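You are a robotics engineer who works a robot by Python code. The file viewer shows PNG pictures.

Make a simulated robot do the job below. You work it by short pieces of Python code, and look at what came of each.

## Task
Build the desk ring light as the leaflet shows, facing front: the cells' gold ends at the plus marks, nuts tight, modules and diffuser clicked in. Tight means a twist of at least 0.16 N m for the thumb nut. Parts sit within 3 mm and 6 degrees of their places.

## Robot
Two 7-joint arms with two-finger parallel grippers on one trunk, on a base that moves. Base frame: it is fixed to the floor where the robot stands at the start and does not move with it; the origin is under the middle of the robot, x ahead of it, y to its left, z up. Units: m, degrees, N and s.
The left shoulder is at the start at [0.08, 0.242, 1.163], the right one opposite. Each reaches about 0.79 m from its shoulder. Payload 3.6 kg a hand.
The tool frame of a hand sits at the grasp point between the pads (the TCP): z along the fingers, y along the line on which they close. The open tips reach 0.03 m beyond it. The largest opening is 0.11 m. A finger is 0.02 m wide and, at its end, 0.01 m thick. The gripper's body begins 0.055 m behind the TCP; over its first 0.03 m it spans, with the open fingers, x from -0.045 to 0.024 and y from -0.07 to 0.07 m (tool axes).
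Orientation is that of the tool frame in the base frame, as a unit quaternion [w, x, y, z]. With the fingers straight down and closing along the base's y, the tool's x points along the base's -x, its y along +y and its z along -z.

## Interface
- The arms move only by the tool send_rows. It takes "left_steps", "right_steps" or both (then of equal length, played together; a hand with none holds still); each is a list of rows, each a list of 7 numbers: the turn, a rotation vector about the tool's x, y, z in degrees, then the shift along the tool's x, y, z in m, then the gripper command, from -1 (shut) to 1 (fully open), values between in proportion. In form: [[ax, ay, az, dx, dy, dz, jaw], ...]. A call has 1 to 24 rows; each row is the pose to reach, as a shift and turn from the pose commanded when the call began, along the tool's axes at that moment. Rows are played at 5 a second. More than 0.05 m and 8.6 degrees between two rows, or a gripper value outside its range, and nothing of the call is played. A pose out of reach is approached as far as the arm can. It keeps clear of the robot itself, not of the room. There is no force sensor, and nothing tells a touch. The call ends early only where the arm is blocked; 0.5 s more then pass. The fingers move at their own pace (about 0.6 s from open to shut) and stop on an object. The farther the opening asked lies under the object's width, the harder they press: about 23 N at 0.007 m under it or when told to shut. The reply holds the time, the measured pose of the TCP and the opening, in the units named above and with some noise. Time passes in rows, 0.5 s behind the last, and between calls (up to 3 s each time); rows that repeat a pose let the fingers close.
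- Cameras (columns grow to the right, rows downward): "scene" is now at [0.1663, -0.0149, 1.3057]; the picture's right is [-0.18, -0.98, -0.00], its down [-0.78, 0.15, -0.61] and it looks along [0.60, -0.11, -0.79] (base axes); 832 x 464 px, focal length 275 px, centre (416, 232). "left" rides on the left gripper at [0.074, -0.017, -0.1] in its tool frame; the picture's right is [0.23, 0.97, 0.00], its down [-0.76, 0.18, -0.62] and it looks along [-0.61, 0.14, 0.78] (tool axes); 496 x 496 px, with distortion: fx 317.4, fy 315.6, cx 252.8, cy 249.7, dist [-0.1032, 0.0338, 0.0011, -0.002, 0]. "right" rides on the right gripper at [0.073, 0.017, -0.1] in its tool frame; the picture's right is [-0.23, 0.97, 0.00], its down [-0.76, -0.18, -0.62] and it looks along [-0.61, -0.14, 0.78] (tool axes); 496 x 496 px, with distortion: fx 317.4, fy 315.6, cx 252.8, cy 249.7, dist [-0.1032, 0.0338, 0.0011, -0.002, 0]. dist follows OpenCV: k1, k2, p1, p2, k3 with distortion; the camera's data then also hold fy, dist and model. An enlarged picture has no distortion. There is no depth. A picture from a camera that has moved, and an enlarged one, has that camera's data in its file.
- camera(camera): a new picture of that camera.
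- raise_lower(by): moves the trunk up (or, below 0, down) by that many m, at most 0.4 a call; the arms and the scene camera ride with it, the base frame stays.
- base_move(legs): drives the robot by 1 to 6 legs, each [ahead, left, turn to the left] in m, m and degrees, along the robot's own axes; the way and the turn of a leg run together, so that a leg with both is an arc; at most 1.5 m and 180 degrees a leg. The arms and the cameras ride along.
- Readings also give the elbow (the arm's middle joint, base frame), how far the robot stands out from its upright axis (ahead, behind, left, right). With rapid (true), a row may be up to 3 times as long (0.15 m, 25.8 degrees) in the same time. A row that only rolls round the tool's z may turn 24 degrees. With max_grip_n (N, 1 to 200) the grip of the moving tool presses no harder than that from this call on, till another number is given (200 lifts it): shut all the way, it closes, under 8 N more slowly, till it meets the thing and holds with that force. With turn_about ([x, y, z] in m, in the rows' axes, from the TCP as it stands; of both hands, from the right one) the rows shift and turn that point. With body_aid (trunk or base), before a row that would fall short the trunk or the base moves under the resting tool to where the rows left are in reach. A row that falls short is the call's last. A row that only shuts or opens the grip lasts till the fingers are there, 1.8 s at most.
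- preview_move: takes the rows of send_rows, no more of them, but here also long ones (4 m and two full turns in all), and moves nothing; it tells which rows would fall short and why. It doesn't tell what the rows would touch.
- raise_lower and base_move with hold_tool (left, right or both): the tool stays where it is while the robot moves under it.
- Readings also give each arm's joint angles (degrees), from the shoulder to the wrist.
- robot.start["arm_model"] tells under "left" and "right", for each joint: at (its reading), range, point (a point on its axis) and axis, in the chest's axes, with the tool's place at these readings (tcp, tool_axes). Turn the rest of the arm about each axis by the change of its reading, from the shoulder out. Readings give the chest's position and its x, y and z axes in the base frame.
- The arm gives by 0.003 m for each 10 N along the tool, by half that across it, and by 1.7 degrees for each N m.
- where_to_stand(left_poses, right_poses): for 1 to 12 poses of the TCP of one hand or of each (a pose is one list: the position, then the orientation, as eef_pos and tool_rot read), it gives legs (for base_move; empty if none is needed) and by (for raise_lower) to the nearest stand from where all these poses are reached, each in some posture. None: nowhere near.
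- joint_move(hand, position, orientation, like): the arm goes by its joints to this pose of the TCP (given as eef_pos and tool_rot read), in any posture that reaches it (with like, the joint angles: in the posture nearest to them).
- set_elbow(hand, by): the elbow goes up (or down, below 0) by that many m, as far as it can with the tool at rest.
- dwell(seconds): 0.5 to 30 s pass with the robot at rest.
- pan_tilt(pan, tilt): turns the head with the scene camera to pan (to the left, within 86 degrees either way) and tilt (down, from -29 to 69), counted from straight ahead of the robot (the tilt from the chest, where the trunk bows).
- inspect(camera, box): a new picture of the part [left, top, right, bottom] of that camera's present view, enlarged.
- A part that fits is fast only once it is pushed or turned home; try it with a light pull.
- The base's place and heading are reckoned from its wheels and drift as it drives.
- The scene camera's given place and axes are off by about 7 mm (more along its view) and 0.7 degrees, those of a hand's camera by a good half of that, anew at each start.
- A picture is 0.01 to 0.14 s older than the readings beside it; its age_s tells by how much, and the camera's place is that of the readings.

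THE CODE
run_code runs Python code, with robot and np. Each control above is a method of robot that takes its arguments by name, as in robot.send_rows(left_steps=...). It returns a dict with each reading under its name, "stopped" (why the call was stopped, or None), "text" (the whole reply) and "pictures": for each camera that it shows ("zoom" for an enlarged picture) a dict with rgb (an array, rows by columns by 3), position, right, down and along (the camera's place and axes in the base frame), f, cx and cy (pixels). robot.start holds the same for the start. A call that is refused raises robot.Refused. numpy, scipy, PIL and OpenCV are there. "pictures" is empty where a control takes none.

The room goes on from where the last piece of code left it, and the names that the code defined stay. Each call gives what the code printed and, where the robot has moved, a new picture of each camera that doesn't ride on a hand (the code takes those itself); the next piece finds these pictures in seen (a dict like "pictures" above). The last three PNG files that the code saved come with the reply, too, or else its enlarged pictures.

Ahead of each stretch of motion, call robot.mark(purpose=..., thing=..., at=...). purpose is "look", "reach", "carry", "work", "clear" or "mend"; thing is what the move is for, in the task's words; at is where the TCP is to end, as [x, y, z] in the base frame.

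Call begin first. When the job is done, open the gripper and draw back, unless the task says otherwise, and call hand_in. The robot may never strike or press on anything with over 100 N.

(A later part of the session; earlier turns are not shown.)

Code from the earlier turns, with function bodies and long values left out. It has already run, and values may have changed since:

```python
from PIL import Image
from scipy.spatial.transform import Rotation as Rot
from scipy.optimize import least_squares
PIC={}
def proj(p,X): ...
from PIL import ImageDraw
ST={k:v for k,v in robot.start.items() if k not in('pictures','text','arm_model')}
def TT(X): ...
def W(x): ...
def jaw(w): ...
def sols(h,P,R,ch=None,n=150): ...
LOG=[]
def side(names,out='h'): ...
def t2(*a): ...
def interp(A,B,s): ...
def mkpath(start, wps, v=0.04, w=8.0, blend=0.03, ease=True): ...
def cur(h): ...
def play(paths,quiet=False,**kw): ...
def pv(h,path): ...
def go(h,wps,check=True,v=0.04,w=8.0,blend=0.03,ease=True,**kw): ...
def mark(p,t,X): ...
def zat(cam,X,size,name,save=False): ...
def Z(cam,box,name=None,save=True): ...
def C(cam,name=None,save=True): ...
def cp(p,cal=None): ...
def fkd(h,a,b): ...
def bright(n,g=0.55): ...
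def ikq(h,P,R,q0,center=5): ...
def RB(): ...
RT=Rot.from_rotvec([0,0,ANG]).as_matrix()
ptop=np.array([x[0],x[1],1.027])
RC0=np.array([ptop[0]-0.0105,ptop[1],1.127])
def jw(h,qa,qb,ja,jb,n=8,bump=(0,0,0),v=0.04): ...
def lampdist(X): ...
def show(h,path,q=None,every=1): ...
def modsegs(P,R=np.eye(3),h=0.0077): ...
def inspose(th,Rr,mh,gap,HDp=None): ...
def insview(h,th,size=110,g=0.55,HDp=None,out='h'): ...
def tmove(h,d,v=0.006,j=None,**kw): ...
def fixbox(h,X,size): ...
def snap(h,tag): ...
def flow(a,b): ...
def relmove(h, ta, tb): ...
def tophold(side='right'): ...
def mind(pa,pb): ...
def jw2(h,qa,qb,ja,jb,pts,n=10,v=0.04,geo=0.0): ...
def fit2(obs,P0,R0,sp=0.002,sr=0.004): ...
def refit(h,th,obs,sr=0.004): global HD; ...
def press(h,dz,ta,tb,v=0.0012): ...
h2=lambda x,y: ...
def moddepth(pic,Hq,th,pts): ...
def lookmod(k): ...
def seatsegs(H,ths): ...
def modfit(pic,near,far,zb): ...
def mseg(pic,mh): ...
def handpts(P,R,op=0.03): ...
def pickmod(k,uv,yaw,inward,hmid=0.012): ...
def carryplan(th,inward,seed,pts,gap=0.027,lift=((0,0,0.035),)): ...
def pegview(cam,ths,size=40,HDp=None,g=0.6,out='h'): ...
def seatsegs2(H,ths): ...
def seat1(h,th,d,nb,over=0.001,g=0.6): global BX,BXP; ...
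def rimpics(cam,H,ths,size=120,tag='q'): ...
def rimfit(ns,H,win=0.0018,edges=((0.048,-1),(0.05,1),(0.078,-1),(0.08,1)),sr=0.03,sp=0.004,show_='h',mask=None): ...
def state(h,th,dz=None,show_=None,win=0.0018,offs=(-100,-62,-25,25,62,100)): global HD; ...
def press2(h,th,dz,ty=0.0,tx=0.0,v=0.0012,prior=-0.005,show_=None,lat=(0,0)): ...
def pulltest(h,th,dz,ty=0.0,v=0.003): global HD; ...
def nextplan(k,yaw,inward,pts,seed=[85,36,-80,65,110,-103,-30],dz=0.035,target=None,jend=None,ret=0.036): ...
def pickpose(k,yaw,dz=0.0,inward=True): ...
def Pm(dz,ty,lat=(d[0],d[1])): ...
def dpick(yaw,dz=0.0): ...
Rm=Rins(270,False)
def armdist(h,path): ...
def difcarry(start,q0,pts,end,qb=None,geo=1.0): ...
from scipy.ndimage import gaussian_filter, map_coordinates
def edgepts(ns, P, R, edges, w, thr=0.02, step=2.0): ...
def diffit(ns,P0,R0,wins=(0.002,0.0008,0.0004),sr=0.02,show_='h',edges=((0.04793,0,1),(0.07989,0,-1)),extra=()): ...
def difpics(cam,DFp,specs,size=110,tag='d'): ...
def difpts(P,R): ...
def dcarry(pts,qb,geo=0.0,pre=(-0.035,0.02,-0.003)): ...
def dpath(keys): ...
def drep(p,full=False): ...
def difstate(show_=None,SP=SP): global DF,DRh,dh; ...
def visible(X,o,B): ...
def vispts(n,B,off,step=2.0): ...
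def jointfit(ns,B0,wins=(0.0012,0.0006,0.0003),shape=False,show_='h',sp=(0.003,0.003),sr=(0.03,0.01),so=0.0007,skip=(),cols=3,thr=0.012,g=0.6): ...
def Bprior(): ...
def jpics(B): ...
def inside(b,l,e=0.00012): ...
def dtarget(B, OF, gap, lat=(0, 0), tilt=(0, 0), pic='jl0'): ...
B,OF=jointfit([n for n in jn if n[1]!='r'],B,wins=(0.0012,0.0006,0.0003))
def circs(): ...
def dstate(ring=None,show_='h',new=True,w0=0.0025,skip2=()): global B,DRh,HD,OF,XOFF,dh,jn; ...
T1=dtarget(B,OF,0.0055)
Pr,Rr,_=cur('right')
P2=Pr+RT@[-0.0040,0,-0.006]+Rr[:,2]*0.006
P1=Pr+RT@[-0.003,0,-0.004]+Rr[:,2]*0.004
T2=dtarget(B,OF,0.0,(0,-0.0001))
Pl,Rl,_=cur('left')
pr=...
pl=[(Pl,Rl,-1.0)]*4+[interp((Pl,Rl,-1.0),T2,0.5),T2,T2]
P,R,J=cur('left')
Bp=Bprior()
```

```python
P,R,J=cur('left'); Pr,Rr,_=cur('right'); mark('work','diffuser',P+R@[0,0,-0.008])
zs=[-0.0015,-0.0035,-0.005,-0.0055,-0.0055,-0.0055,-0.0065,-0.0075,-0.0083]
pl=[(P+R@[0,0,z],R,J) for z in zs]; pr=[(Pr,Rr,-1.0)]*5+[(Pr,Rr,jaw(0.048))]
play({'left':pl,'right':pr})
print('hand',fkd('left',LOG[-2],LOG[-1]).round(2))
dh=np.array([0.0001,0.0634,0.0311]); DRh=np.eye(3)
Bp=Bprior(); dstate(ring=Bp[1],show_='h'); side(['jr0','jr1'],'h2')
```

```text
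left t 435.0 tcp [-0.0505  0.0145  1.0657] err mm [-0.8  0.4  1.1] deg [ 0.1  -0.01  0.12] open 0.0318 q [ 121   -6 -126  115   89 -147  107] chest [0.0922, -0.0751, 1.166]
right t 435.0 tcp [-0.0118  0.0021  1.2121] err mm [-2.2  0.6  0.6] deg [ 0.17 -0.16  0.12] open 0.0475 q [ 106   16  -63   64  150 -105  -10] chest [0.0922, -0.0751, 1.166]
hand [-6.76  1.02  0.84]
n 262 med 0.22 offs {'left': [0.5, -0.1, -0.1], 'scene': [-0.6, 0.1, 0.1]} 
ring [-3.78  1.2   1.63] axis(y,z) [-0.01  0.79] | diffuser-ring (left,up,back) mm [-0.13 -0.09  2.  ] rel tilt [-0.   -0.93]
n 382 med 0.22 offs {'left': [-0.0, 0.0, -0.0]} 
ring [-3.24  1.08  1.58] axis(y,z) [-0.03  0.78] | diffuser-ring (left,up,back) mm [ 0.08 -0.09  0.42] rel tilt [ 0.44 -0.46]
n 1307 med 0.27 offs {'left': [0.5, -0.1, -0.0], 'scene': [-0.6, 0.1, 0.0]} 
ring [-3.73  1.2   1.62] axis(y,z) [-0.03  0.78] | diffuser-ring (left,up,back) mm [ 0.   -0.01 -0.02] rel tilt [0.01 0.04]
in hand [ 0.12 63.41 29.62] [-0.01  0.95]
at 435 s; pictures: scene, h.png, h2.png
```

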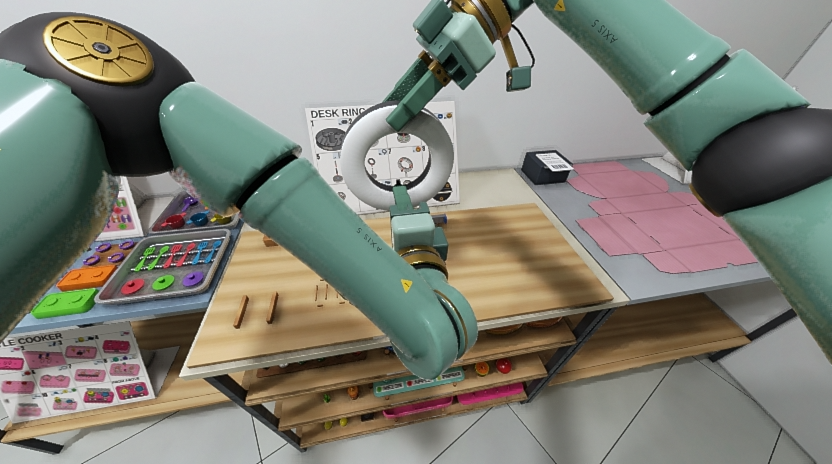

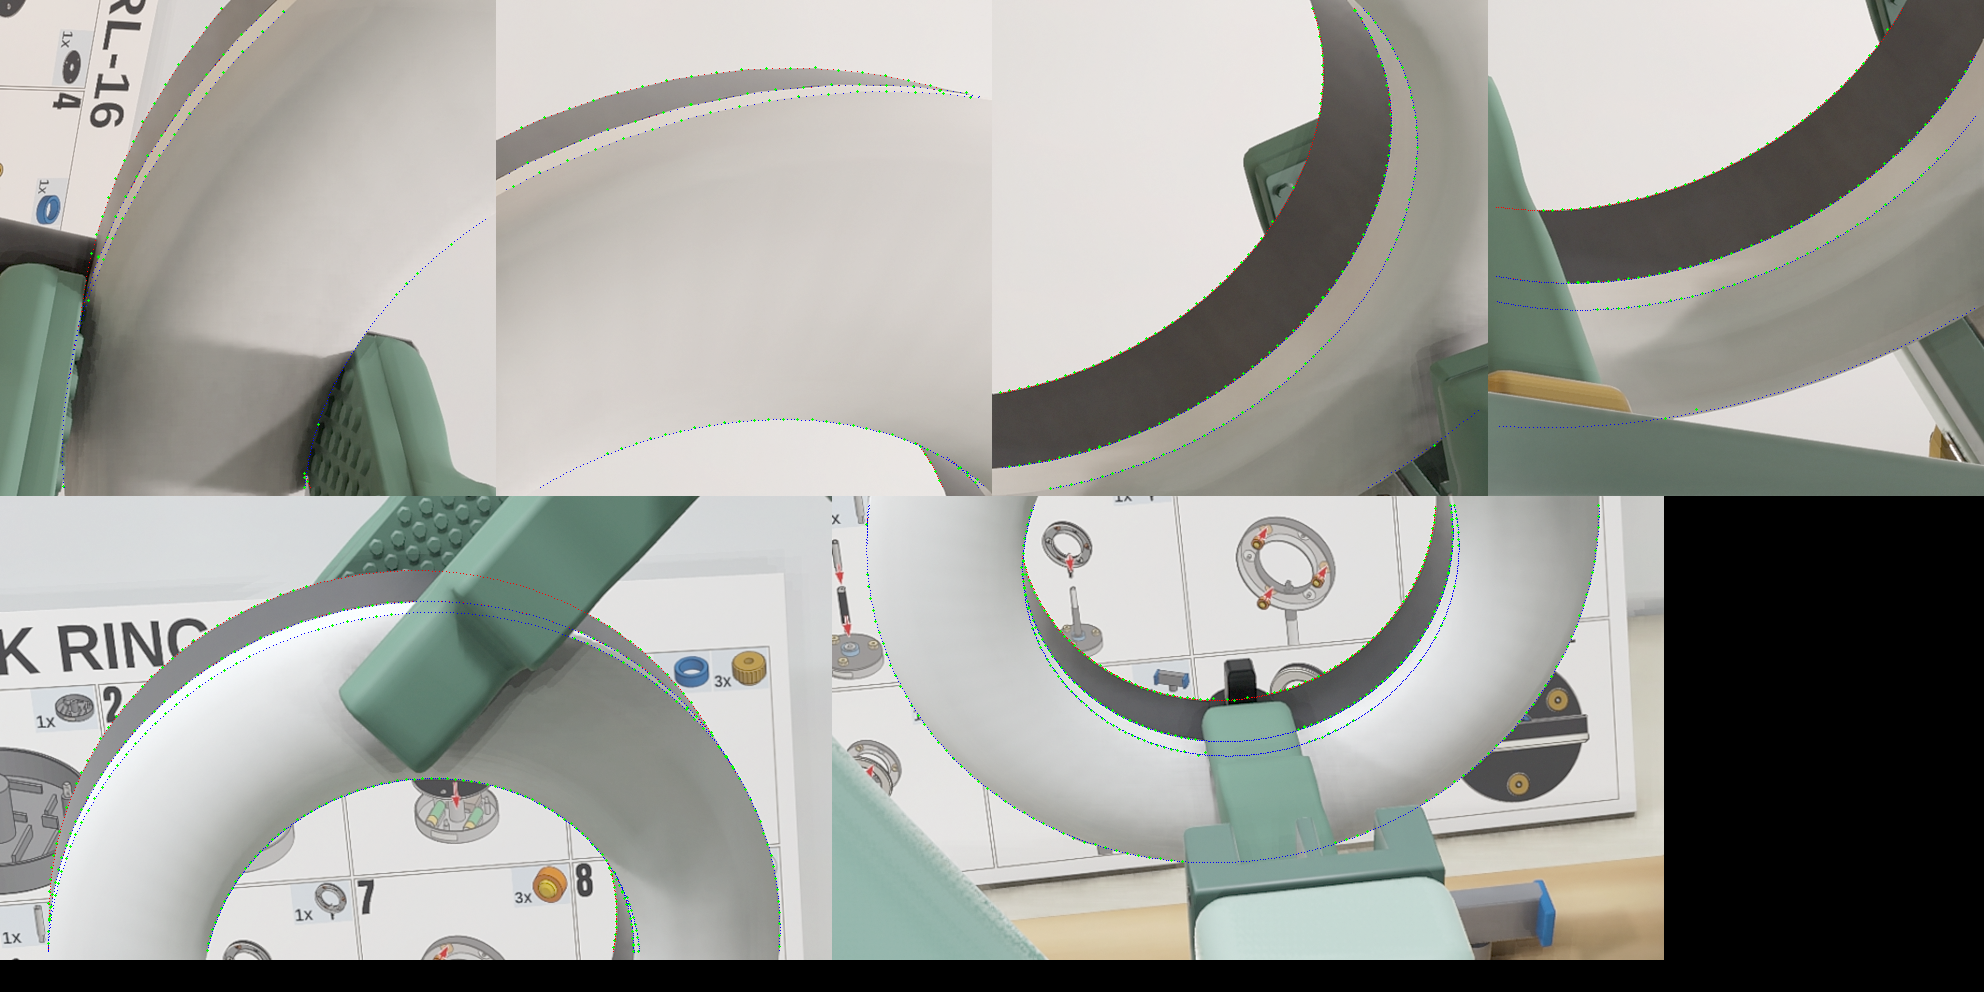

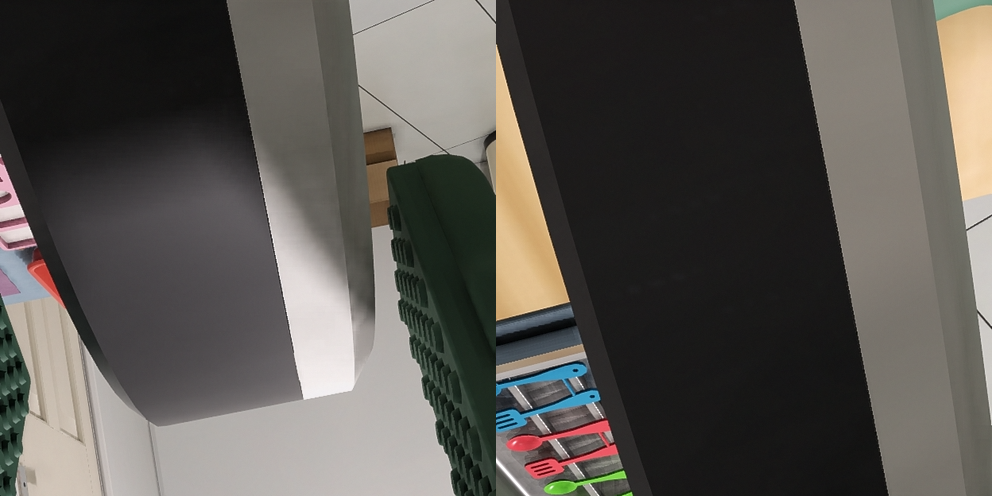

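```python
Xc=W([0.19,-0.105,0.84])
zat('left',Xc,80,'cl3'); zat('scene',Xc,40,'cl4')
print({k:PIC[k]['rgb'].shape for k in('cl1','cl2','clampR','clampS','clamp','cl3','cl4')})
def grid(ns,out='h',Wm=1990,g=None):
    ims=[(bright(n,g) if g else PIC[n]['rgb']) if isinstance(n,str) else np.array(n) for n in ns]; rows=[];row=[]
    for i in ims:
        if row and sum(k.shape[1] for k in row)+i.shape[1]>Wm: rows.append(row); row=[]
        row.append(i)
    rows.append(row); rows=[np.hstack([np.pad(i,((0,max(k.shape[0] for k in r)-i.shape[0]),(0,0),(0,0))) for i in r]) for r in rows]; w=max(r.shape[1] for r in rows)
    Image.fromarray(np.vstack([np.pad(r,((0,0),(0,w-r.shape[1]),(0,0))) for r in rows])).save(out+'.png')
grid(['cl1','cl3','clampR','cl2','cl4','clampS','clamp'],Wm=1700)
```

```text
{'cl1': (496, 496, 3), 'cl2': (464, 832, 3), 'clampR': (496, 496, 3), 'clampS': (464, 832, 3), 'clamp': (464, 832, 3), 'cl3': (496, 496, 3), 'cl4': (464, 832, 3)}
at 435 s; pictures: h.png
```

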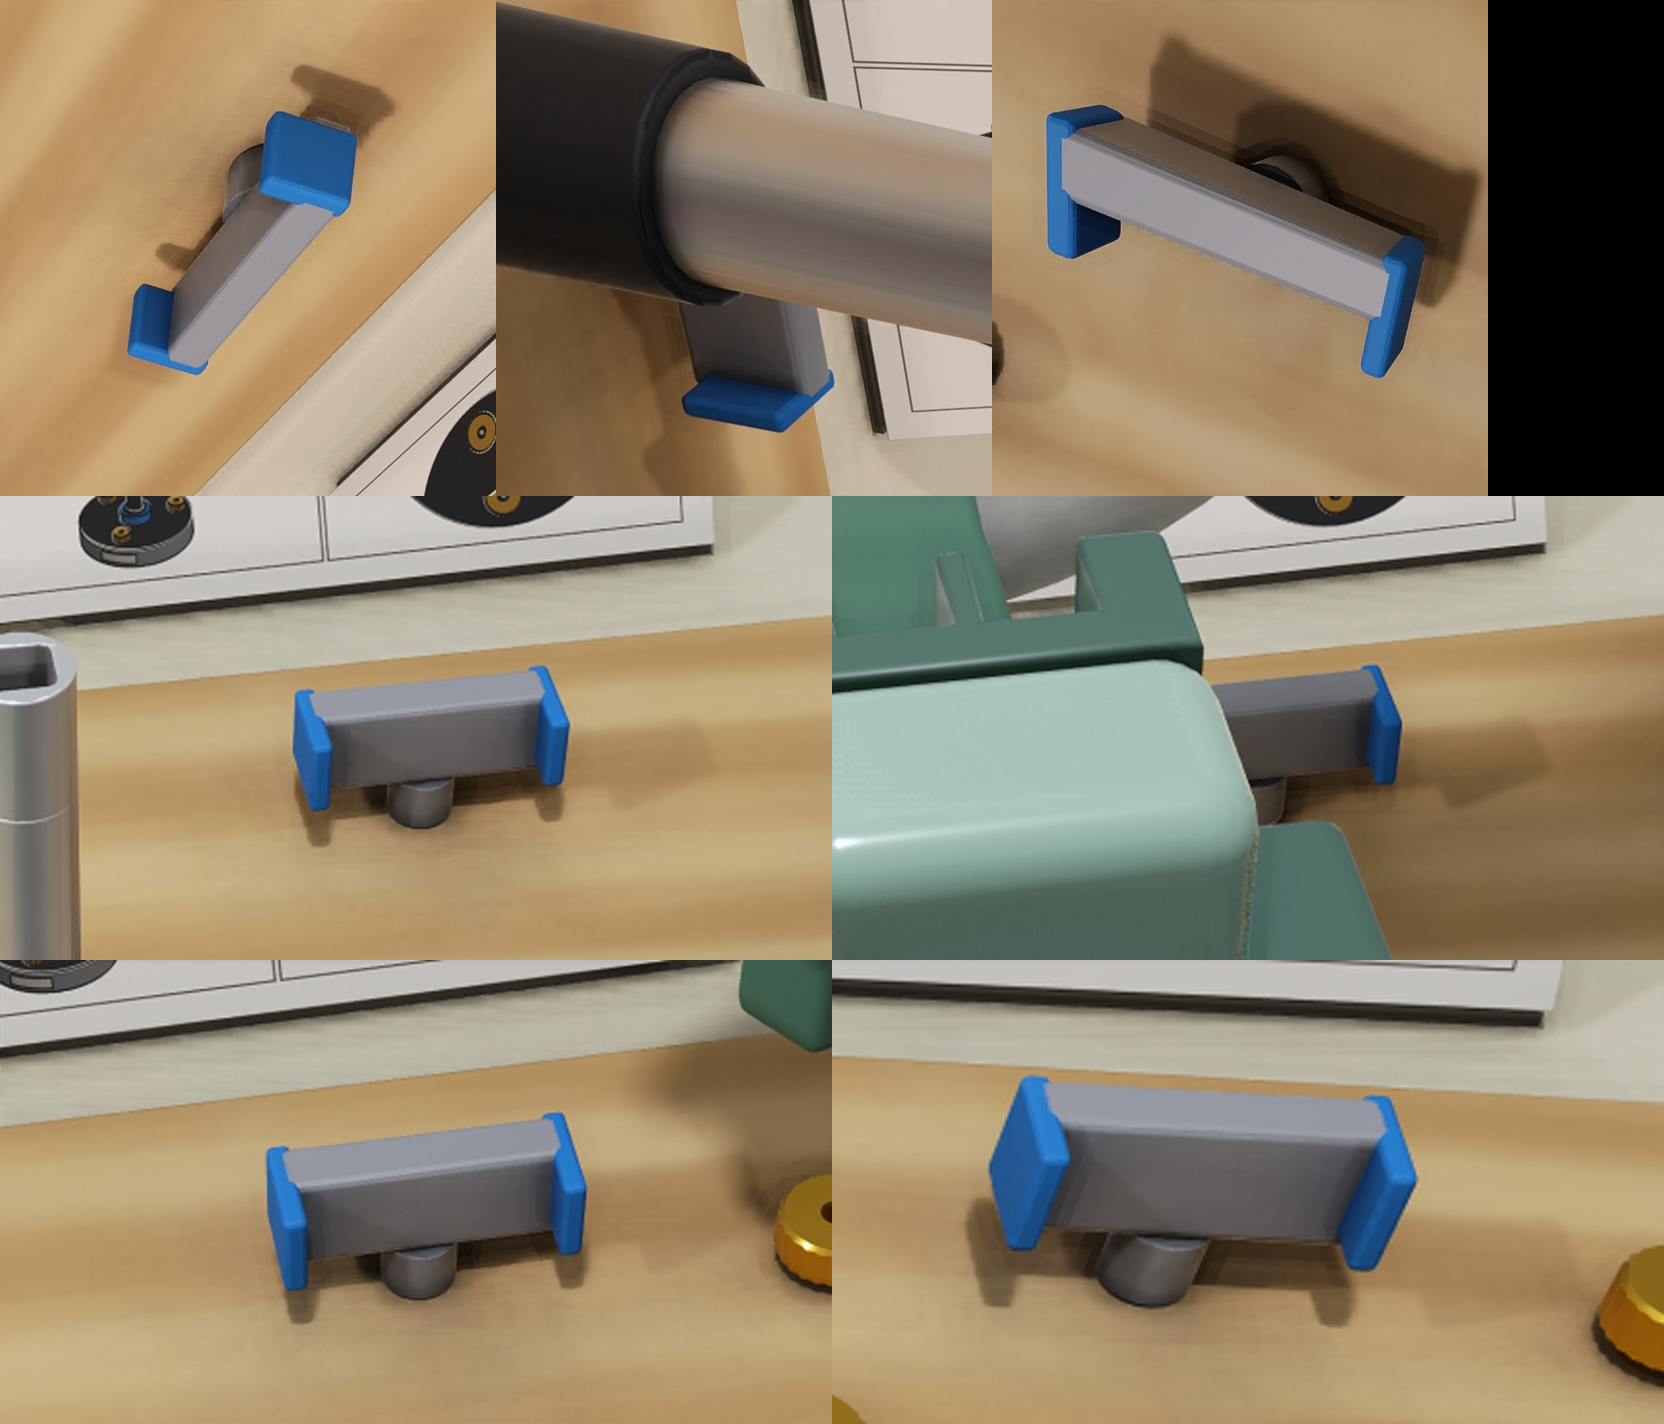

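```python
from scipy.spatial import ConvexHull
CM=dict(hs=0.016,hb=0.026,w=0.034,tj=0.005,xf=-0.018,xb=0.007,tb=0.006,rs=0.009,rr=0.0015)
_sph=np.array([[np.cos(a)*np.cos(b),np.sin(a)*np.cos(b),np.sin(b)] for a in np.arange(16)*np.pi/8 for b in np.radians([-90,-67,-45,-22,0,22,45,67,90])])
def rbox(lo,hi,r):
    cs=np.array([[x,y,z] for x in(lo[0]+r,hi[0]-r) for y in(lo[1]+r,hi[1]-r) for z in(lo[2]+r,hi[2]-r)]); return (cs[:,None]+r*_sph[None]).reshape(-1,3)
def cparts(c=None):
    c=c or CM; a=np.arange(48)*np.pi/24
    return dict(jl=rbox([c['xf'],c['w']-c['tj'],c['hs']],[c['xb'],c['w'],c['hs']+c['hb']],c['rr']),jr=rbox([c['xf'],-c['w'],c['hs']],[c['xb'],-c['w']+c['tj'],c['hs']+c['hb']],c['rr']),
        bar=rbox([-c['tb'],-c['w']+0.002,c['hs']],[c['tb'],c['w']-0.002,c['hs']+c['hb']],c['rr']),sock=np.vstack([np.c_[c['rs']*np.cos(a),c['rs']*np.sin(a),0*a+z] for z in(0,c['hs'])]))
def hull(p,X): u=proj(p,X); return u[ConvexHull(u).vertices]
def hdist(H,U):
    E=np.roll(H,-1,0)-H; N=np.c_[E[:,1],-E[:,0]]/np.maximum(np.linalg.norm(E,axis=1),1e-9)[:,None]; return ((U[:,None]-H[None])*N[None]).sum(2).max(1)
def cdraw(n,pose,c=None,scale=1,g=None,parts=None):
    im=Image.fromarray(bright(n,g) if g else PIC[n]['rgb']); im=im.resize((im.width*scale,im.height*scale),Image.BICUBIC); d=ImageDraw.Draw(im)
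    for k,X in cparts(c).items():
        if parts and k not in parts: continue
        H=(hull(cp(n),pose[0]+X@pose[1].T)+0.5)*scale-0.5; d.line([tuple(u) for u in np.vstack([H,H[:1]])],fill=(255,0,0) if k[0]=='j' else (0,255,0))
    return im
import cv2
def woodedge(n):
    # outline of the clamp against the wooden board
    im=gaussian_filter(PIC[n]['rgb'].astype(float),(0.7,0.7,0)); wood=(im[...,0]-im[...,2])/(im.max(2)+10); m=(wood<0.12).astype(np.uint8)
    blue=((im[...,2]-im[...,0])/(im.max(2)+10)>0.3).astype(np.uint8); out=[]
    for cs in cv2.findContours(blue,cv2.RETR_LIST,cv2.CHAIN_APPROX_NONE)[0]:
        if len(cs)<40: continue
        for u in cs[::2,0]:
            w=wood[max(u[1]-4,0):u[1]+5,max(u[0]-4,0):u[0]+5]
            if w.max()>0.25: out.append(u)
    return np.array(out,float)
print(t2('cl1',(140,352),'cl2',(565,221)))
CE={n:woodedge(n) for n in('cl1','cl2','cl3','cl4','clampR','clampS')}
for n in('cl2','cl4','clampS'): CE[n]=CE[n][CE[n][:,1]>120]
SOCK={'cl2':[(388,305),(453,300),(420,332),(400,326),(442,324)],'cl1':[(228,175),(250,144),(235,152)],'clampS':[(382,310),(455,305),(419,340),(395,332),(444,331)]}
def cfit():
    keys=['hs','hb','w','tj','xf','xb','rs']; x0=np.r_[0.19,-0.105,0,0.19,-0.105,0,[CM[k] for k in keys],np.zeros(18)]
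    def un(x):
        c=dict(CM); c.update({k:x[6+i] for i,k in enumerate(keys)}); ps=[(W([x[i],x[i+1],0.8123]),RT@Rot.from_rotvec([0,0,x[i+2]]).as_matrix()) for i in(0,3)]; return c,ps
    def res(x):
        c,ps=un(x); pt=cparts(c); r=[]
        for j,(n,U) in enumerate(CE.items()):
            P,R=ps[1 if n.startswith('clamp') else 0]; p=cp(n); P=P+x[13+3*j:16+3*j]
            dd=np.minimum(*[hdist(hull(p,P+pt[k]@R.T),U) for k in('jl','jr')])+0.5; r.append(dd/2)
            if n in SOCK: r.append(hdist(hull(p,P+pt['sock']@R.T),np.array(SOCK[n],float))*2)
        return np.r_[np.concatenate(r),x[13:]/0.0005]
    s=least_squares(res,x0,x_scale=0.001); s=least_squares(res,s.x,x_scale=0.001,loss='soft_l1'); c,ps=un(s.x); print(s.x[:6].round(4),{k:round(float(v)*1000,2) for k,v in c.items()},(s.x[13:]*1000).round(1),np.median(np.abs(s.fun))); return c,ps,s.x[13:].reshape(-1,3)
c,ps,of=cfit()
grid([cdraw(n,(ps[1 if n.startswith('clamp') else 0][0]+of[j],ps[1 if n.startswith('clamp') else 0][1]),c) for j,n in enumerate(CE)],Wm=1900)
```

```text
(array([ 0.1818, -0.1387,  0.845 ]), [0.2, 0.2])
[ 0.1923 -0.1074 -0.0052  0.1983 -0.1203 -0.    ] {'hs': 15.78, 'hb': 19.89, 'w': 29.17, 'tj': 1.24, 'xf': -15.63, 'xb': 7.09, 'tb': 6.0, 'rs': 7.66, 'rr': 1.5} [ 0.6  0.1  0.5 -0.1 -0.  -0.2 -0.2 -0.2  0.  -0.1  0.1 -0.2 -0.1  0.2
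 -1.2  0.1 -0.2  0.2] 0.15331961782607068
at 435 s; pictures: h.png
```

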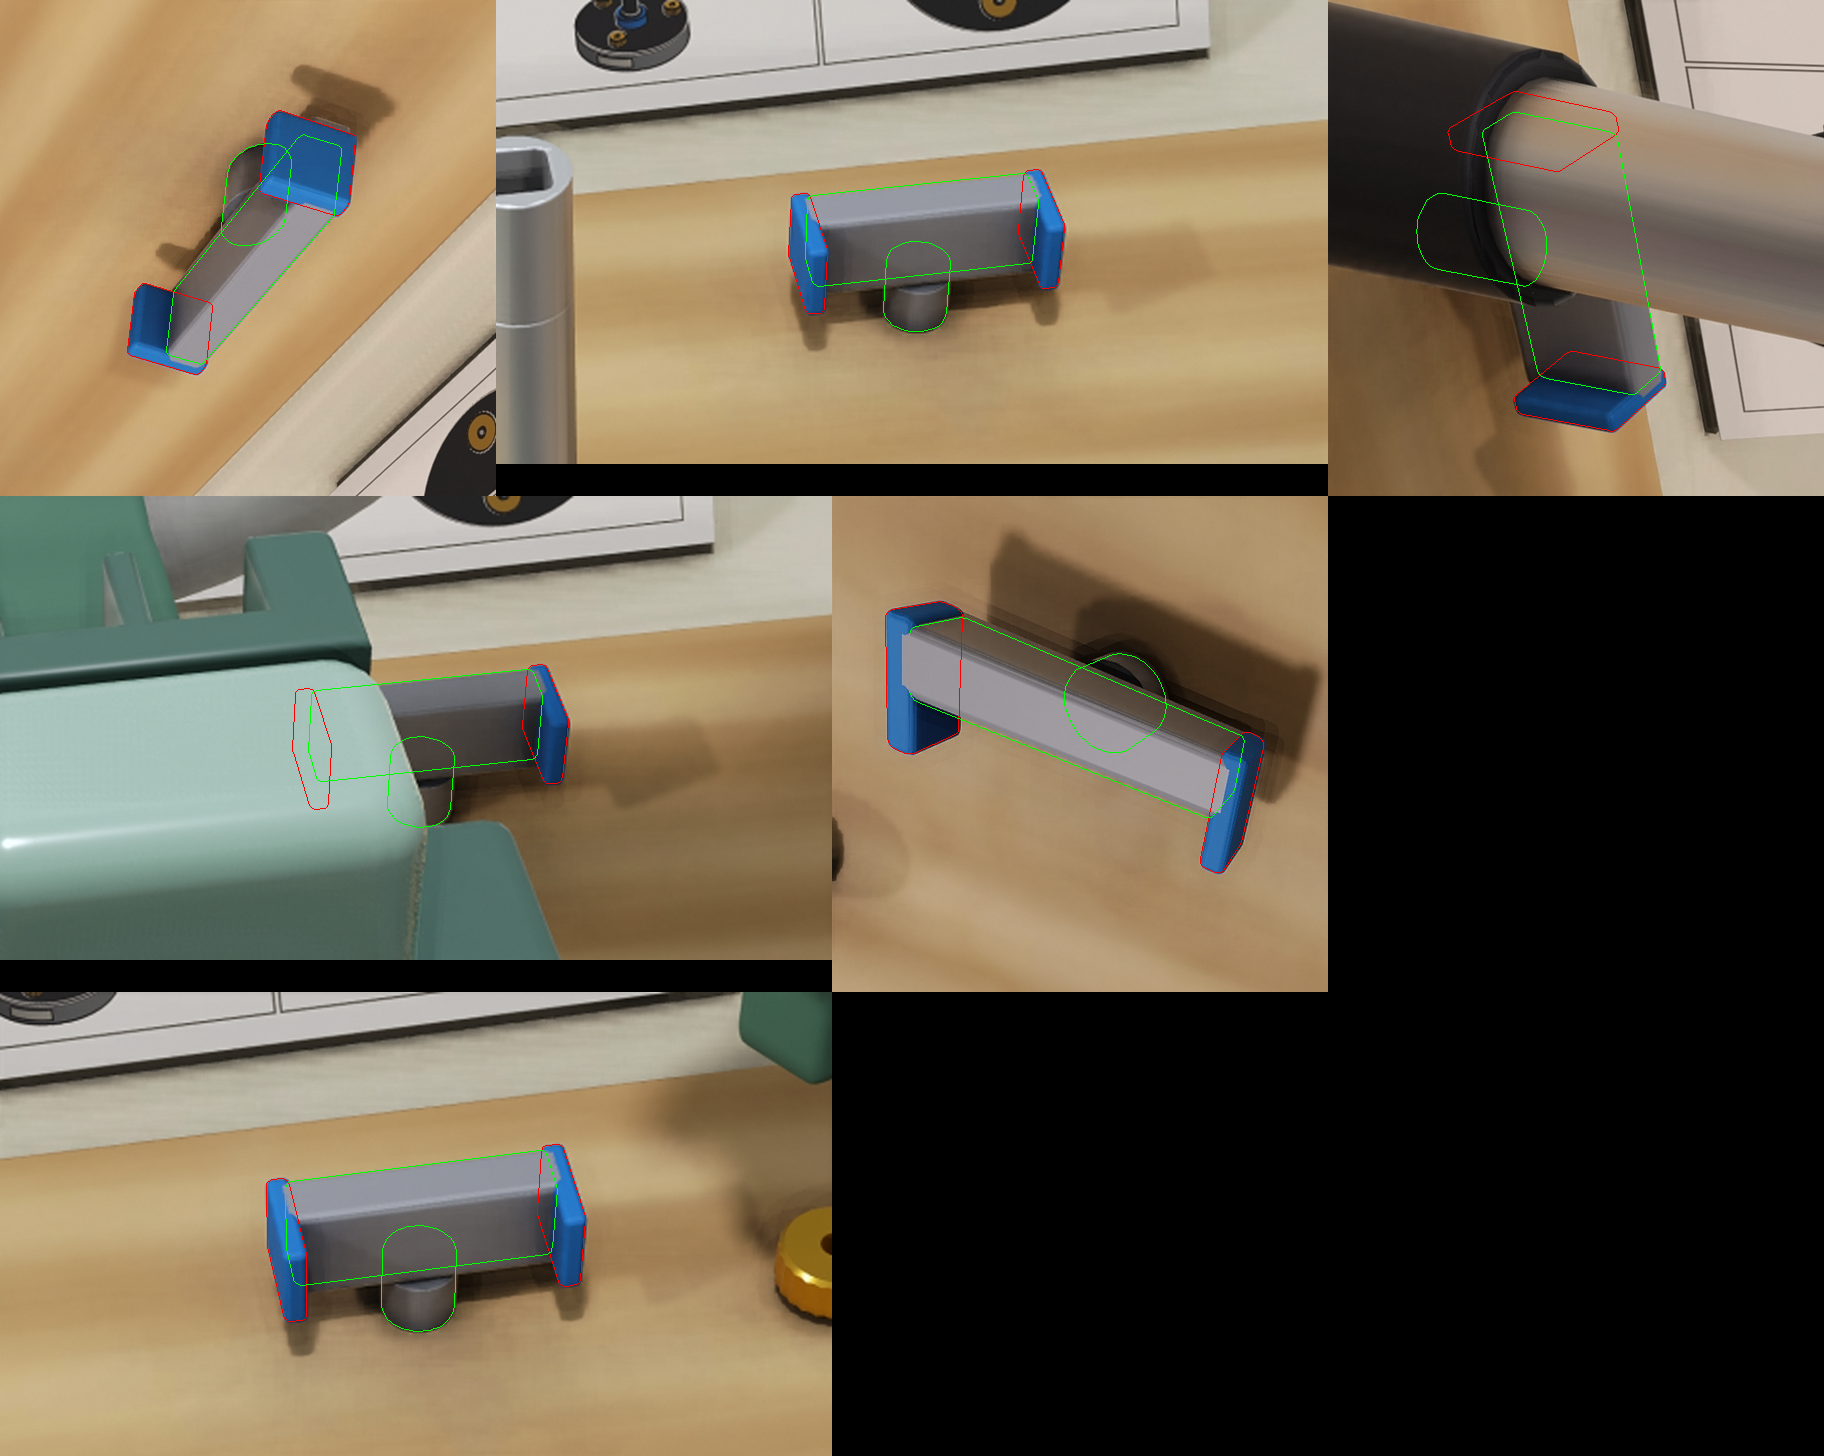

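```python
CM.update(hs=0.0158,hb=0.020,w=0.031,tj=0.0048,xf=-0.0157,xb=0.0071,rs=0.0076)
CP0=ps[0]
ph=np.radians(20); zc=np.array([np.cos(ph),0,-np.sin(ph)]); xc=np.array([np.sin(ph),0,np.cos(ph)]); RCL=np.array([xc,np.cross(zc,xc),zc]).T
tipc=np.array([0.003,0,0.027])      # lower corner of the fingertip in the clamp's frame
TCL=tipc+0.01*xc-0.03*zc; print(TCL)
def cgrasp(pose,back=0.0): R=pose[1]@RCL; return pose[0]+pose[1]@TCL-R[:,2]*back,R
SEAT=(W(RC0+[0.0105,0.0007,-0.046+0.0012]),RT)
for nm,(P,R) in(('pick',cgrasp(CP0)),('prepick',cgrasp(CP0,0.04)),('seat',cgrasp(SEAT)),('front',cgrasp((SEAT[0]+RT@[-0.045,0,0.018],RT)))):
    print(nm,TT(P).round(3),[(q.round().astype(int).tolist(),round(m),TT(e).round(2).tolist()) for q,m,e in sols('right',P,R)])
print(ST['right_joint angles'],TT(np.array(ST['right_elbow'])))
for x in([-0.075,0.19,1.07],[-0.07,0.2,1.12],[-0.06,0.22,1.05]):
    print(x,ikq('left',W(x),Rm,ST['left_joint angles'],5)[0].round())
```

```text
[-0.0218  0.      0.0467]
pick [ 0.171 -0.107  0.859] [([74, 11, -89, 52, -1, -38, -76], 34, [-0.25, -0.23, 1.03]), ([57, 4, -49, 52, 156, 32, 49], 8, [-0.28, -0.2, 0.97]), ([49, -23, 16, 52, -1, -23, 163], 0, [-0.29, -0.08, 0.96])]
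prepick [ 0.133 -0.107  0.873] [([73, 19, -90, 70, 4, -49, -75], 42, [-0.26, -0.28, 1.03]), ([52, 11, -50, 70, 155, 43, 44], 9, [-0.31, -0.23, 0.94]), ([39, -23, 8, 70, 2, -34, 170], 0, [-0.33, -0.07, 0.93])]
seat [-0.029  0.014  1.129] [([73, 8, -59, 119, 47, -125, -80], 25, [-0.24, -0.22, 1.03]), ([66, 3, -53, 119, 133, 125, 3], 25, [-0.25, -0.2, 1.0]), ([144, 5, -125, 119, -161, 79, 105], 3, [-0.29, -0.2, 1.37])]
front [-0.074  0.014  1.147] [([66, 1, -52, 127, 52, -143, -78], 17, [-0.25, -0.19, 1.0]), ([116, 17, -94, 127, 73, -116, -40], 17, [-0.24, -0.27, 1.25]), ([69, 3, -54, 127, 122, 144, -7], 17, [-0.24, -0.2, 1.02]), ([148, 7, -121, 127, -159, 85, 103], 5, [-0.31, -0.21, 1.39])]
[106.5, 15.6, -63.3, 64.5, 150.3, -105.3, -10.5] [-0.2325 -0.2687  1.2125]
[-0.075, 0.19, 1.07] [ 132.   11. -147.  144.   93. -163.  138.]
[-0.07, 0.2, 1.12] [ 122.   37. -124.  144.   75. -159.   99.]
[-0.06, 0.22, 1.05] [  82.   50. -103.  144.   26. -138.   58.]
at 435 s; pictures: none, as the robot has not moved
```

```python
_ld=lampdist
def lampdist(X):
    x=TT(X); d=x-RC0; rr=np.hypot(d[:,1],d[:,2])
    a=np.hypot(np.maximum(np.abs(rr-0.064)-0.016,0),np.maximum(np.abs(d[:,0]-0.006)-0.0145,0))
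    rp=np.hypot(x[:,0]-ptop[0],x[:,1]-ptop[1])
    b=np.hypot(np.maximum(rp-0.01,0),np.maximum(x[:,2]-1.05,0)); c=np.hypot(np.maximum(rp-0.075,0),np.maximum(x[:,2]-0.855,0))
    return np.minimum(np.minimum(a,b),c).min()
P,R,J=cur('left'); Pn=P+R@[0,0,0.0032]; jo=jaw(0.040)
pl0=[(P+R@[0,0,0.0016],R,J),(Pn,R,J),(Pn,R,J),(Pn,R,jo)]
Rl=Rot.from_rotvec([0,0,np.radians(10)]).as_matrix()@Rot.from_rotvec(RT[:,1]*np.radians(10)).as_matrix()@R
pl1=mkpath((Pn,R,jo),[(Pn+R@[0,0,-0.014],R,jo,0.007),(W([-0.082,0.06,1.062]),interp((P,R,0),(P,Rl,0),0.3)[1],jaw(0.05),0.025),(W([-0.07,0.20,1.055]),Rl,jaw(0.07),0.03)],blend=0.015)
show('left',pl1,every=2); print(pv('left',pl0+pl1))
Pr,Rr,Jr=cur('right'); P1=Pr-Rr[:,2]*0.04; Pp,Rp=cgrasp(CP0,0.045); Pp=Pp+[0,0,0.0]
qa,_=ikq('right',P1,Rr,ST['right_joint angles'],0); qb,ok=ikq('right',Pp-Rp[:,2]*0.02,Rp,[73,19,-90,70,4,-49,-75],0); print(qa.round(),qb.round(),ok)
jr=jaw(0.078)
pr=mkpath((Pr,Rr,Jr),[(Pr-Rr[:,2]*0.012,Rr,Jr,0.012),(P1,Rr,Jr,0.02)]+jw2('right',qa,qb,Jr,jr,[np.array(x) for x in[(-0.005,-0.125,1.17),(0.015,-0.16,1.06),(0.055,-0.14,0.95)]])+[(Pp,Rp,jr,0.012)],v=0.04,w=8.3,blend=0.012,ease=False)
show('right',pr,every=2); print(len(pr),pv('right',pr)); print(armdist('right',pr)); print([round(1000*lampdist(handpts(P,R,(j+1)*0.055))) for P,R,j in pr]); print(mind(pl1,pr))
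```

```text
0 [-0.05   0.014  1.065] z [ 1. -0. -0.] op 40.0 lamp 6 low 0.995 [ 121   -6 -126  115   88 -147  106] 
2 [-0.067  0.027  1.064] z [ 1.    0.01 -0.02] op 42.8 lamp 13 low 0.995 [ 124   -8 -128  119   96 -150  114] 
4 [-0.081  0.074  1.061] z [ 1.    0.06 -0.07] op 52.0 lamp 22 low 0.995 [ 129   -6 -131  128  104 -150  123] 
6 [-0.076  0.131  1.058] z [ 0.99  0.11 -0.12] op 60.1 lamp 39 low 0.995 [ 131    2 -134  136  101 -148  125] 
8 [-0.071  0.187  1.056] z [ 0.97  0.16 -0.17] op 68.2 lamp 91 low 0.996 [ 131   12 -138  142   96 -148  123] 
9 [-0.07   0.2    1.055] z [ 0.97  0.17 -0.18] op 70.0 lamp 95 low 0.996 [ 131   15 -139  143   94 -148  121] 
every row is in reach
[ 110.   17.  -63.   59.  156. -112.  -10.] [ 72.  23. -89.  79.   6. -55. -75.] True
0 [-0.01  -0.007  1.22 ] z [ 0.    0.71 -0.71] op 48.0 lamp 18 low 1.192 [ 107   16  -63   63  152 -107  -10] 
2 [-0.009 -0.047  1.228] z [ 0.06  0.65 -0.75] op 49.4 lamp 17 low 1.197 [ 110   20  -64   64  152 -111  -10] 
4 [-0.007 -0.102  1.192] z [ 0.23  0.47 -0.85] op 53.4 lamp 20 low 1.154 [ 108   29  -66   77  138 -108  -12] 
6 [-0.002 -0.139  1.148] z [ 0.37  0.27 -0.89] op 57.2 lamp 56 low 1.103 [ 104   34  -68   88  123 -106  -15] 
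8 [ 0.007 -0.156  1.096] z [ 0.49  0.1  -0.87] op 60.7 lamp 49 low 1.049 [  98   36  -70   97  105 -103  -20] 
10 [ 0.02  -0.159  1.043] z [ 0.6  -0.04 -0.8 ] op 64.1 lamp 24 low 0.994 [ 91  36 -73 102  85 -99 -27] 
12 [ 0.035 -0.152  0.995] z [ 0.7  -0.13 -0.71] op 67.2 lamp 17 low 0.946 [ 86  34 -78 102  66 -94 -35] 
14 [ 0.053 -0.141  0.955] z [ 0.78 -0.16 -0.6 ] op 70.2 lamp 34 low 0.91 [ 82  31 -84  99  48 -86 -44] 
16 [ 0.073 -0.129  0.923] z [ 0.86 -0.14 -0.5 ] op 73.1 lamp 40 low 0.885 [ 80  28 -90  93  33 -76 -52] 
18 [ 0.094 -0.116  0.898] z [ 0.91 -0.08 -0.4 ] op 75.9 lamp 33 low 0.869 [ 80  25 -97  86  19 -65 -59] 
20 [ 0.117 -0.107  0.878] z [ 0.94 -0.   -0.34] op 78.0 lamp 1 low 0.855 [  81   21 -102   76    8  -54  -63] 
21 [ 0.128 -0.107  0.874] z [ 0.94 -0.   -0.34] op 78.0 lamp 6 low 0.851 [  81   19 -103   72    7  -52  -64] 
22 every row is in reach
[136, 152, 168, 174, 172, 162, 148, 128, 106, 84, 64, 48, 38, 34, 35, 39, 47, 57, 68, 61, 49, 44]
[18, 18, 17, 15, 20, 34, 56, 57, 49, 41, 24, 14, 17, 32, 34, 44, 40, 38, 33, 13, 1, 6]
[90, 104, 108, 123, 149, 173, 198, 229, 262, 267, 247, 231, 220, 211, 203, 198, 196, 196, 199, 204, 211, 214]
at 435 s; pictures: scene
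```

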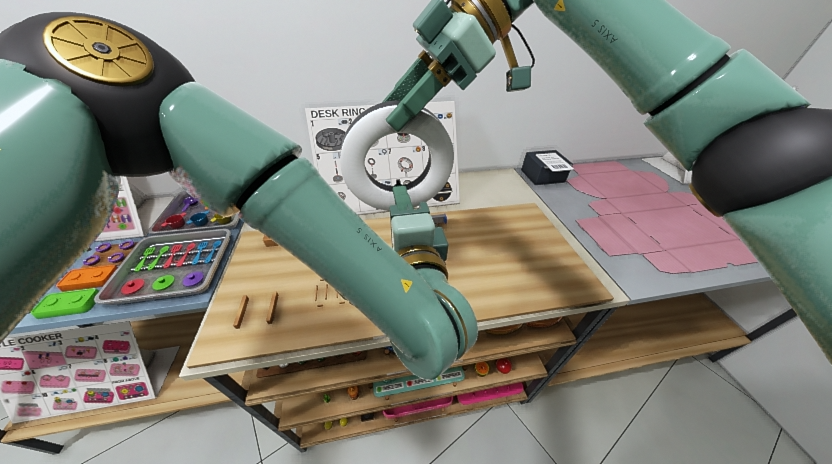

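```python
Pg,Rp=cgrasp(CP0); Pp=Pg+RT@[-0.016,0,0.028]
qb,ok=ikq('right',Pp+RT@[-0.012,-0.006,0.02],Rp,[73,19,-90,70,4,-49,-75],0); print(qa.round(),qb.round(),ok)
pr=mkpath((Pr,Rr,Jr),[(Pr-Rr[:,2]*0.012,Rr,Jr,0.012),(P1,Rr,Jr,0.02)]+jw2('right',qa,qb,Jr,jr,[np.array(x) for x in[(-0.005,-0.14,1.18),(0.025,-0.19,1.075),(0.08,-0.165,0.975)]])+[(Pp,Rp,jr,0.012)],v=0.04,w=8.3,blend=0.012,ease=False)
show('right',pr,every=3); print(len(pr),pv('right',pr)); print(armdist('right',pr)); print([round(1000*lampdist(handpts(P,R,(j+1)*0.055))) for P,R,j in pr]); print(mind(pl1,pr))
Xg=handpts(Pg,Rp,0.078); print('at grasp',lampdist(Xg),Xg[:,2].min())
```

```text
[ 110.   17.  -63.   59.  156. -112.  -10.] [ 77.  20. -90.  72.  10. -50. -79.] True
0 [-0.01  -0.007  1.22 ] z [ 0.    0.71 -0.71] op 48.0 lamp 18 low 1.192 [ 108   16  -63   63  152 -107  -10] 
3 [-0.009 -0.086  1.215] z [ 0.16  0.57 -0.8 ] op 51.6 lamp 21 low 1.179 [ 109   26  -65   72  145 -110  -11] 
6 [ 0.001 -0.161  1.154] z [ 0.4   0.28 -0.87] op 57.6 lamp 77 low 1.109 [ 103   37  -66   88  122 -106  -19] 
9 [ 0.025 -0.189  1.076] z [ 0.58  0.03 -0.81] op 62.9 lamp 73 low 1.027 [ 92  39 -67  98  93 -98 -31] 
12 [ 0.058 -0.179  1.009] z [ 0.73 -0.11 -0.68] op 67.7 lamp 41 low 0.96 [ 84  35 -73  98  64 -88 -44] 
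15 [ 0.094 -0.154  0.958] z [ 0.84 -0.13 -0.52] op 72.2 lamp 34 low 0.917 [ 80  29 -82  90  39 -74 -58] 
18 [ 0.129 -0.125  0.92 ] z [ 0.92 -0.06 -0.38] op 76.4 lamp 54 low 0.892 [ 80  23 -91  78  19 -57 -71] 
21 [ 0.155 -0.107  0.887] z [ 0.94 -0.   -0.34] op 78.0 lamp 20 low 0.863 [ 79  16 -95  64   7 -46 -73] 
22 every row is in reach
[136, 153, 171, 182, 185, 179, 168, 151, 130, 109, 87, 68, 52, 41, 34, 33, 35, 42, 51, 63, 59, 52]
[18, 18, 18, 21, 33, 53, 77, 84, 79, 73, 57, 45, 41, 44, 37, 34, 37, 43, 54, 40, 29, 20]
[90, 105, 110, 128, 160, 191, 221, 256, 292, 300, 281, 266, 254, 243, 234, 227, 221, 217, 217, 218, 219, 219]
at grasp 0.02146484040152645 0.8354824704551749
at 435 s; pictures: scene
```

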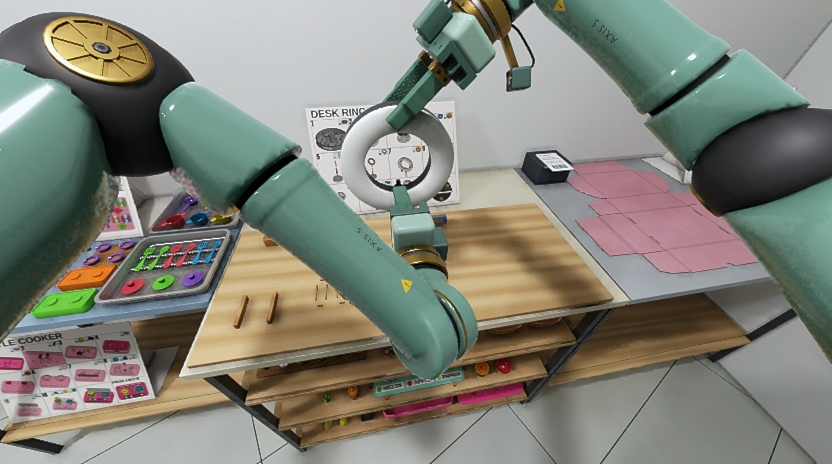

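```python
mark('clear','diffuser',pl1[-1][0])
play({'left':pl0+pl1[:2]},quiet=True)
THING='phone clamp'; mark('reach',THING,Pg)
play({'left':pl1[2:],'right':pr})
C('right','r0',False); zat('right',CP0[0]+[0,0,0.02],170,'c1'); zat('scene',CP0[0]+[0,0,0.02],45,'c2')
grid([cdraw('c1',CP0,scale=2),cdraw('r0',CP0,scale=2),cdraw('c2',CP0)])
```

```text
left t 442.4 tcp [-0.0701  0.2001  1.0552] err mm [-0.1  0.1  0.2] deg [-0.09  0.06  0.01] open 0.07 q [ 132   14 -140  143   93 -145  121] chest [0.0927, -0.074, 1.1676]
right t 442.4 tcp [ 0.1537 -0.1051  0.8887] err mm [-0.8  2.2  1.7] deg [-0.04  0.05  0.1 ] open 0.0779 q [ 78  16 -94  64   7 -46 -74] chest [0.0927, -0.074, 1.1676]
at 442 s; pictures: scene, h.png
```

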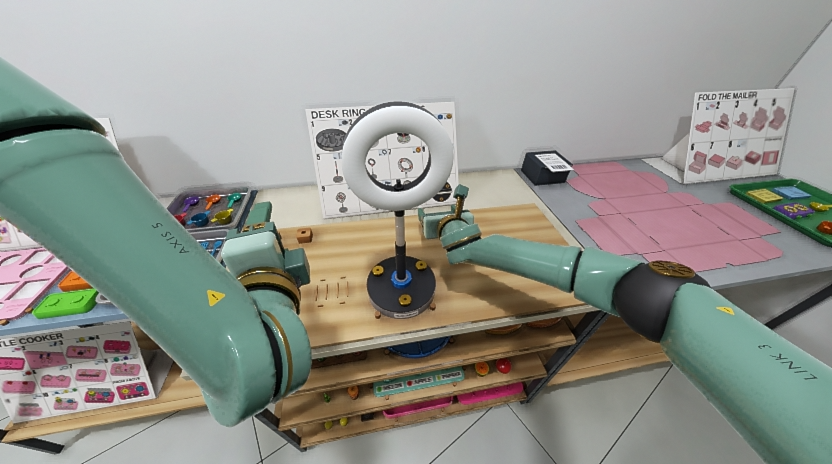

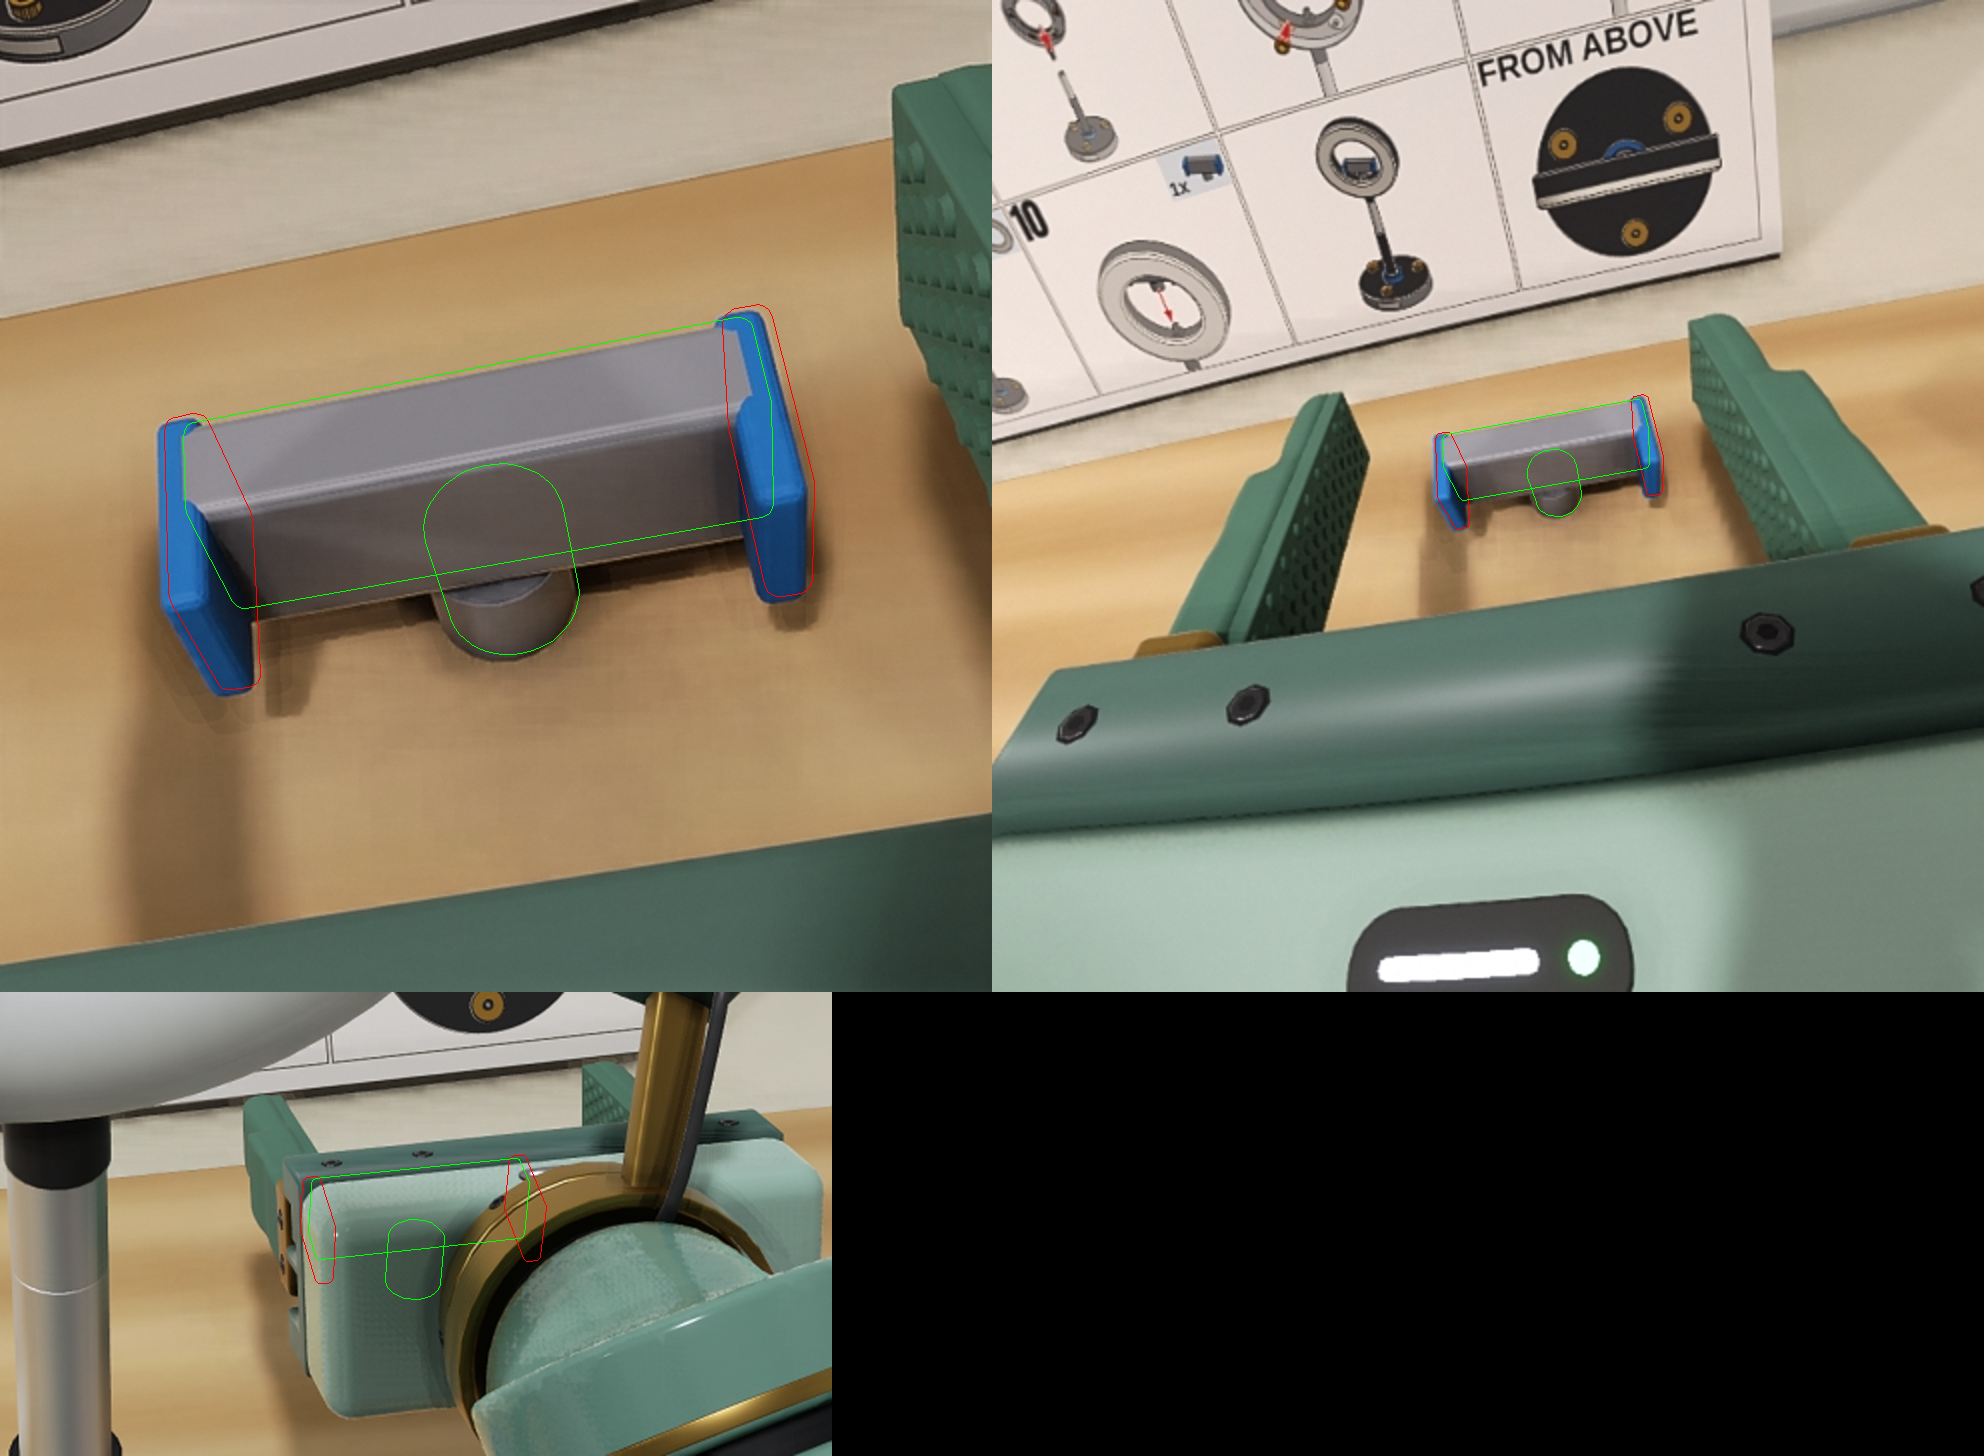

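```python
Z('right',[155,55,215,115],'e0',False); Z('right',[80,62,130,112],'e1',False); zat('left',CP0[0]+[0,0,0.02],50,'c3'); zat('right',CP0[0]+[0,0,0.02],130,'c1')
up=lambda n:Image.fromarray(PIC[n]['rgb']).resize((992,992),Image.BICUBIC)
grid([up('e0'),up('e1')],'h2'); grid([up('c1'),cdraw('c3',CP0,scale=2)])
```

```text
at 442 s; pictures: h2.png, h.png
```

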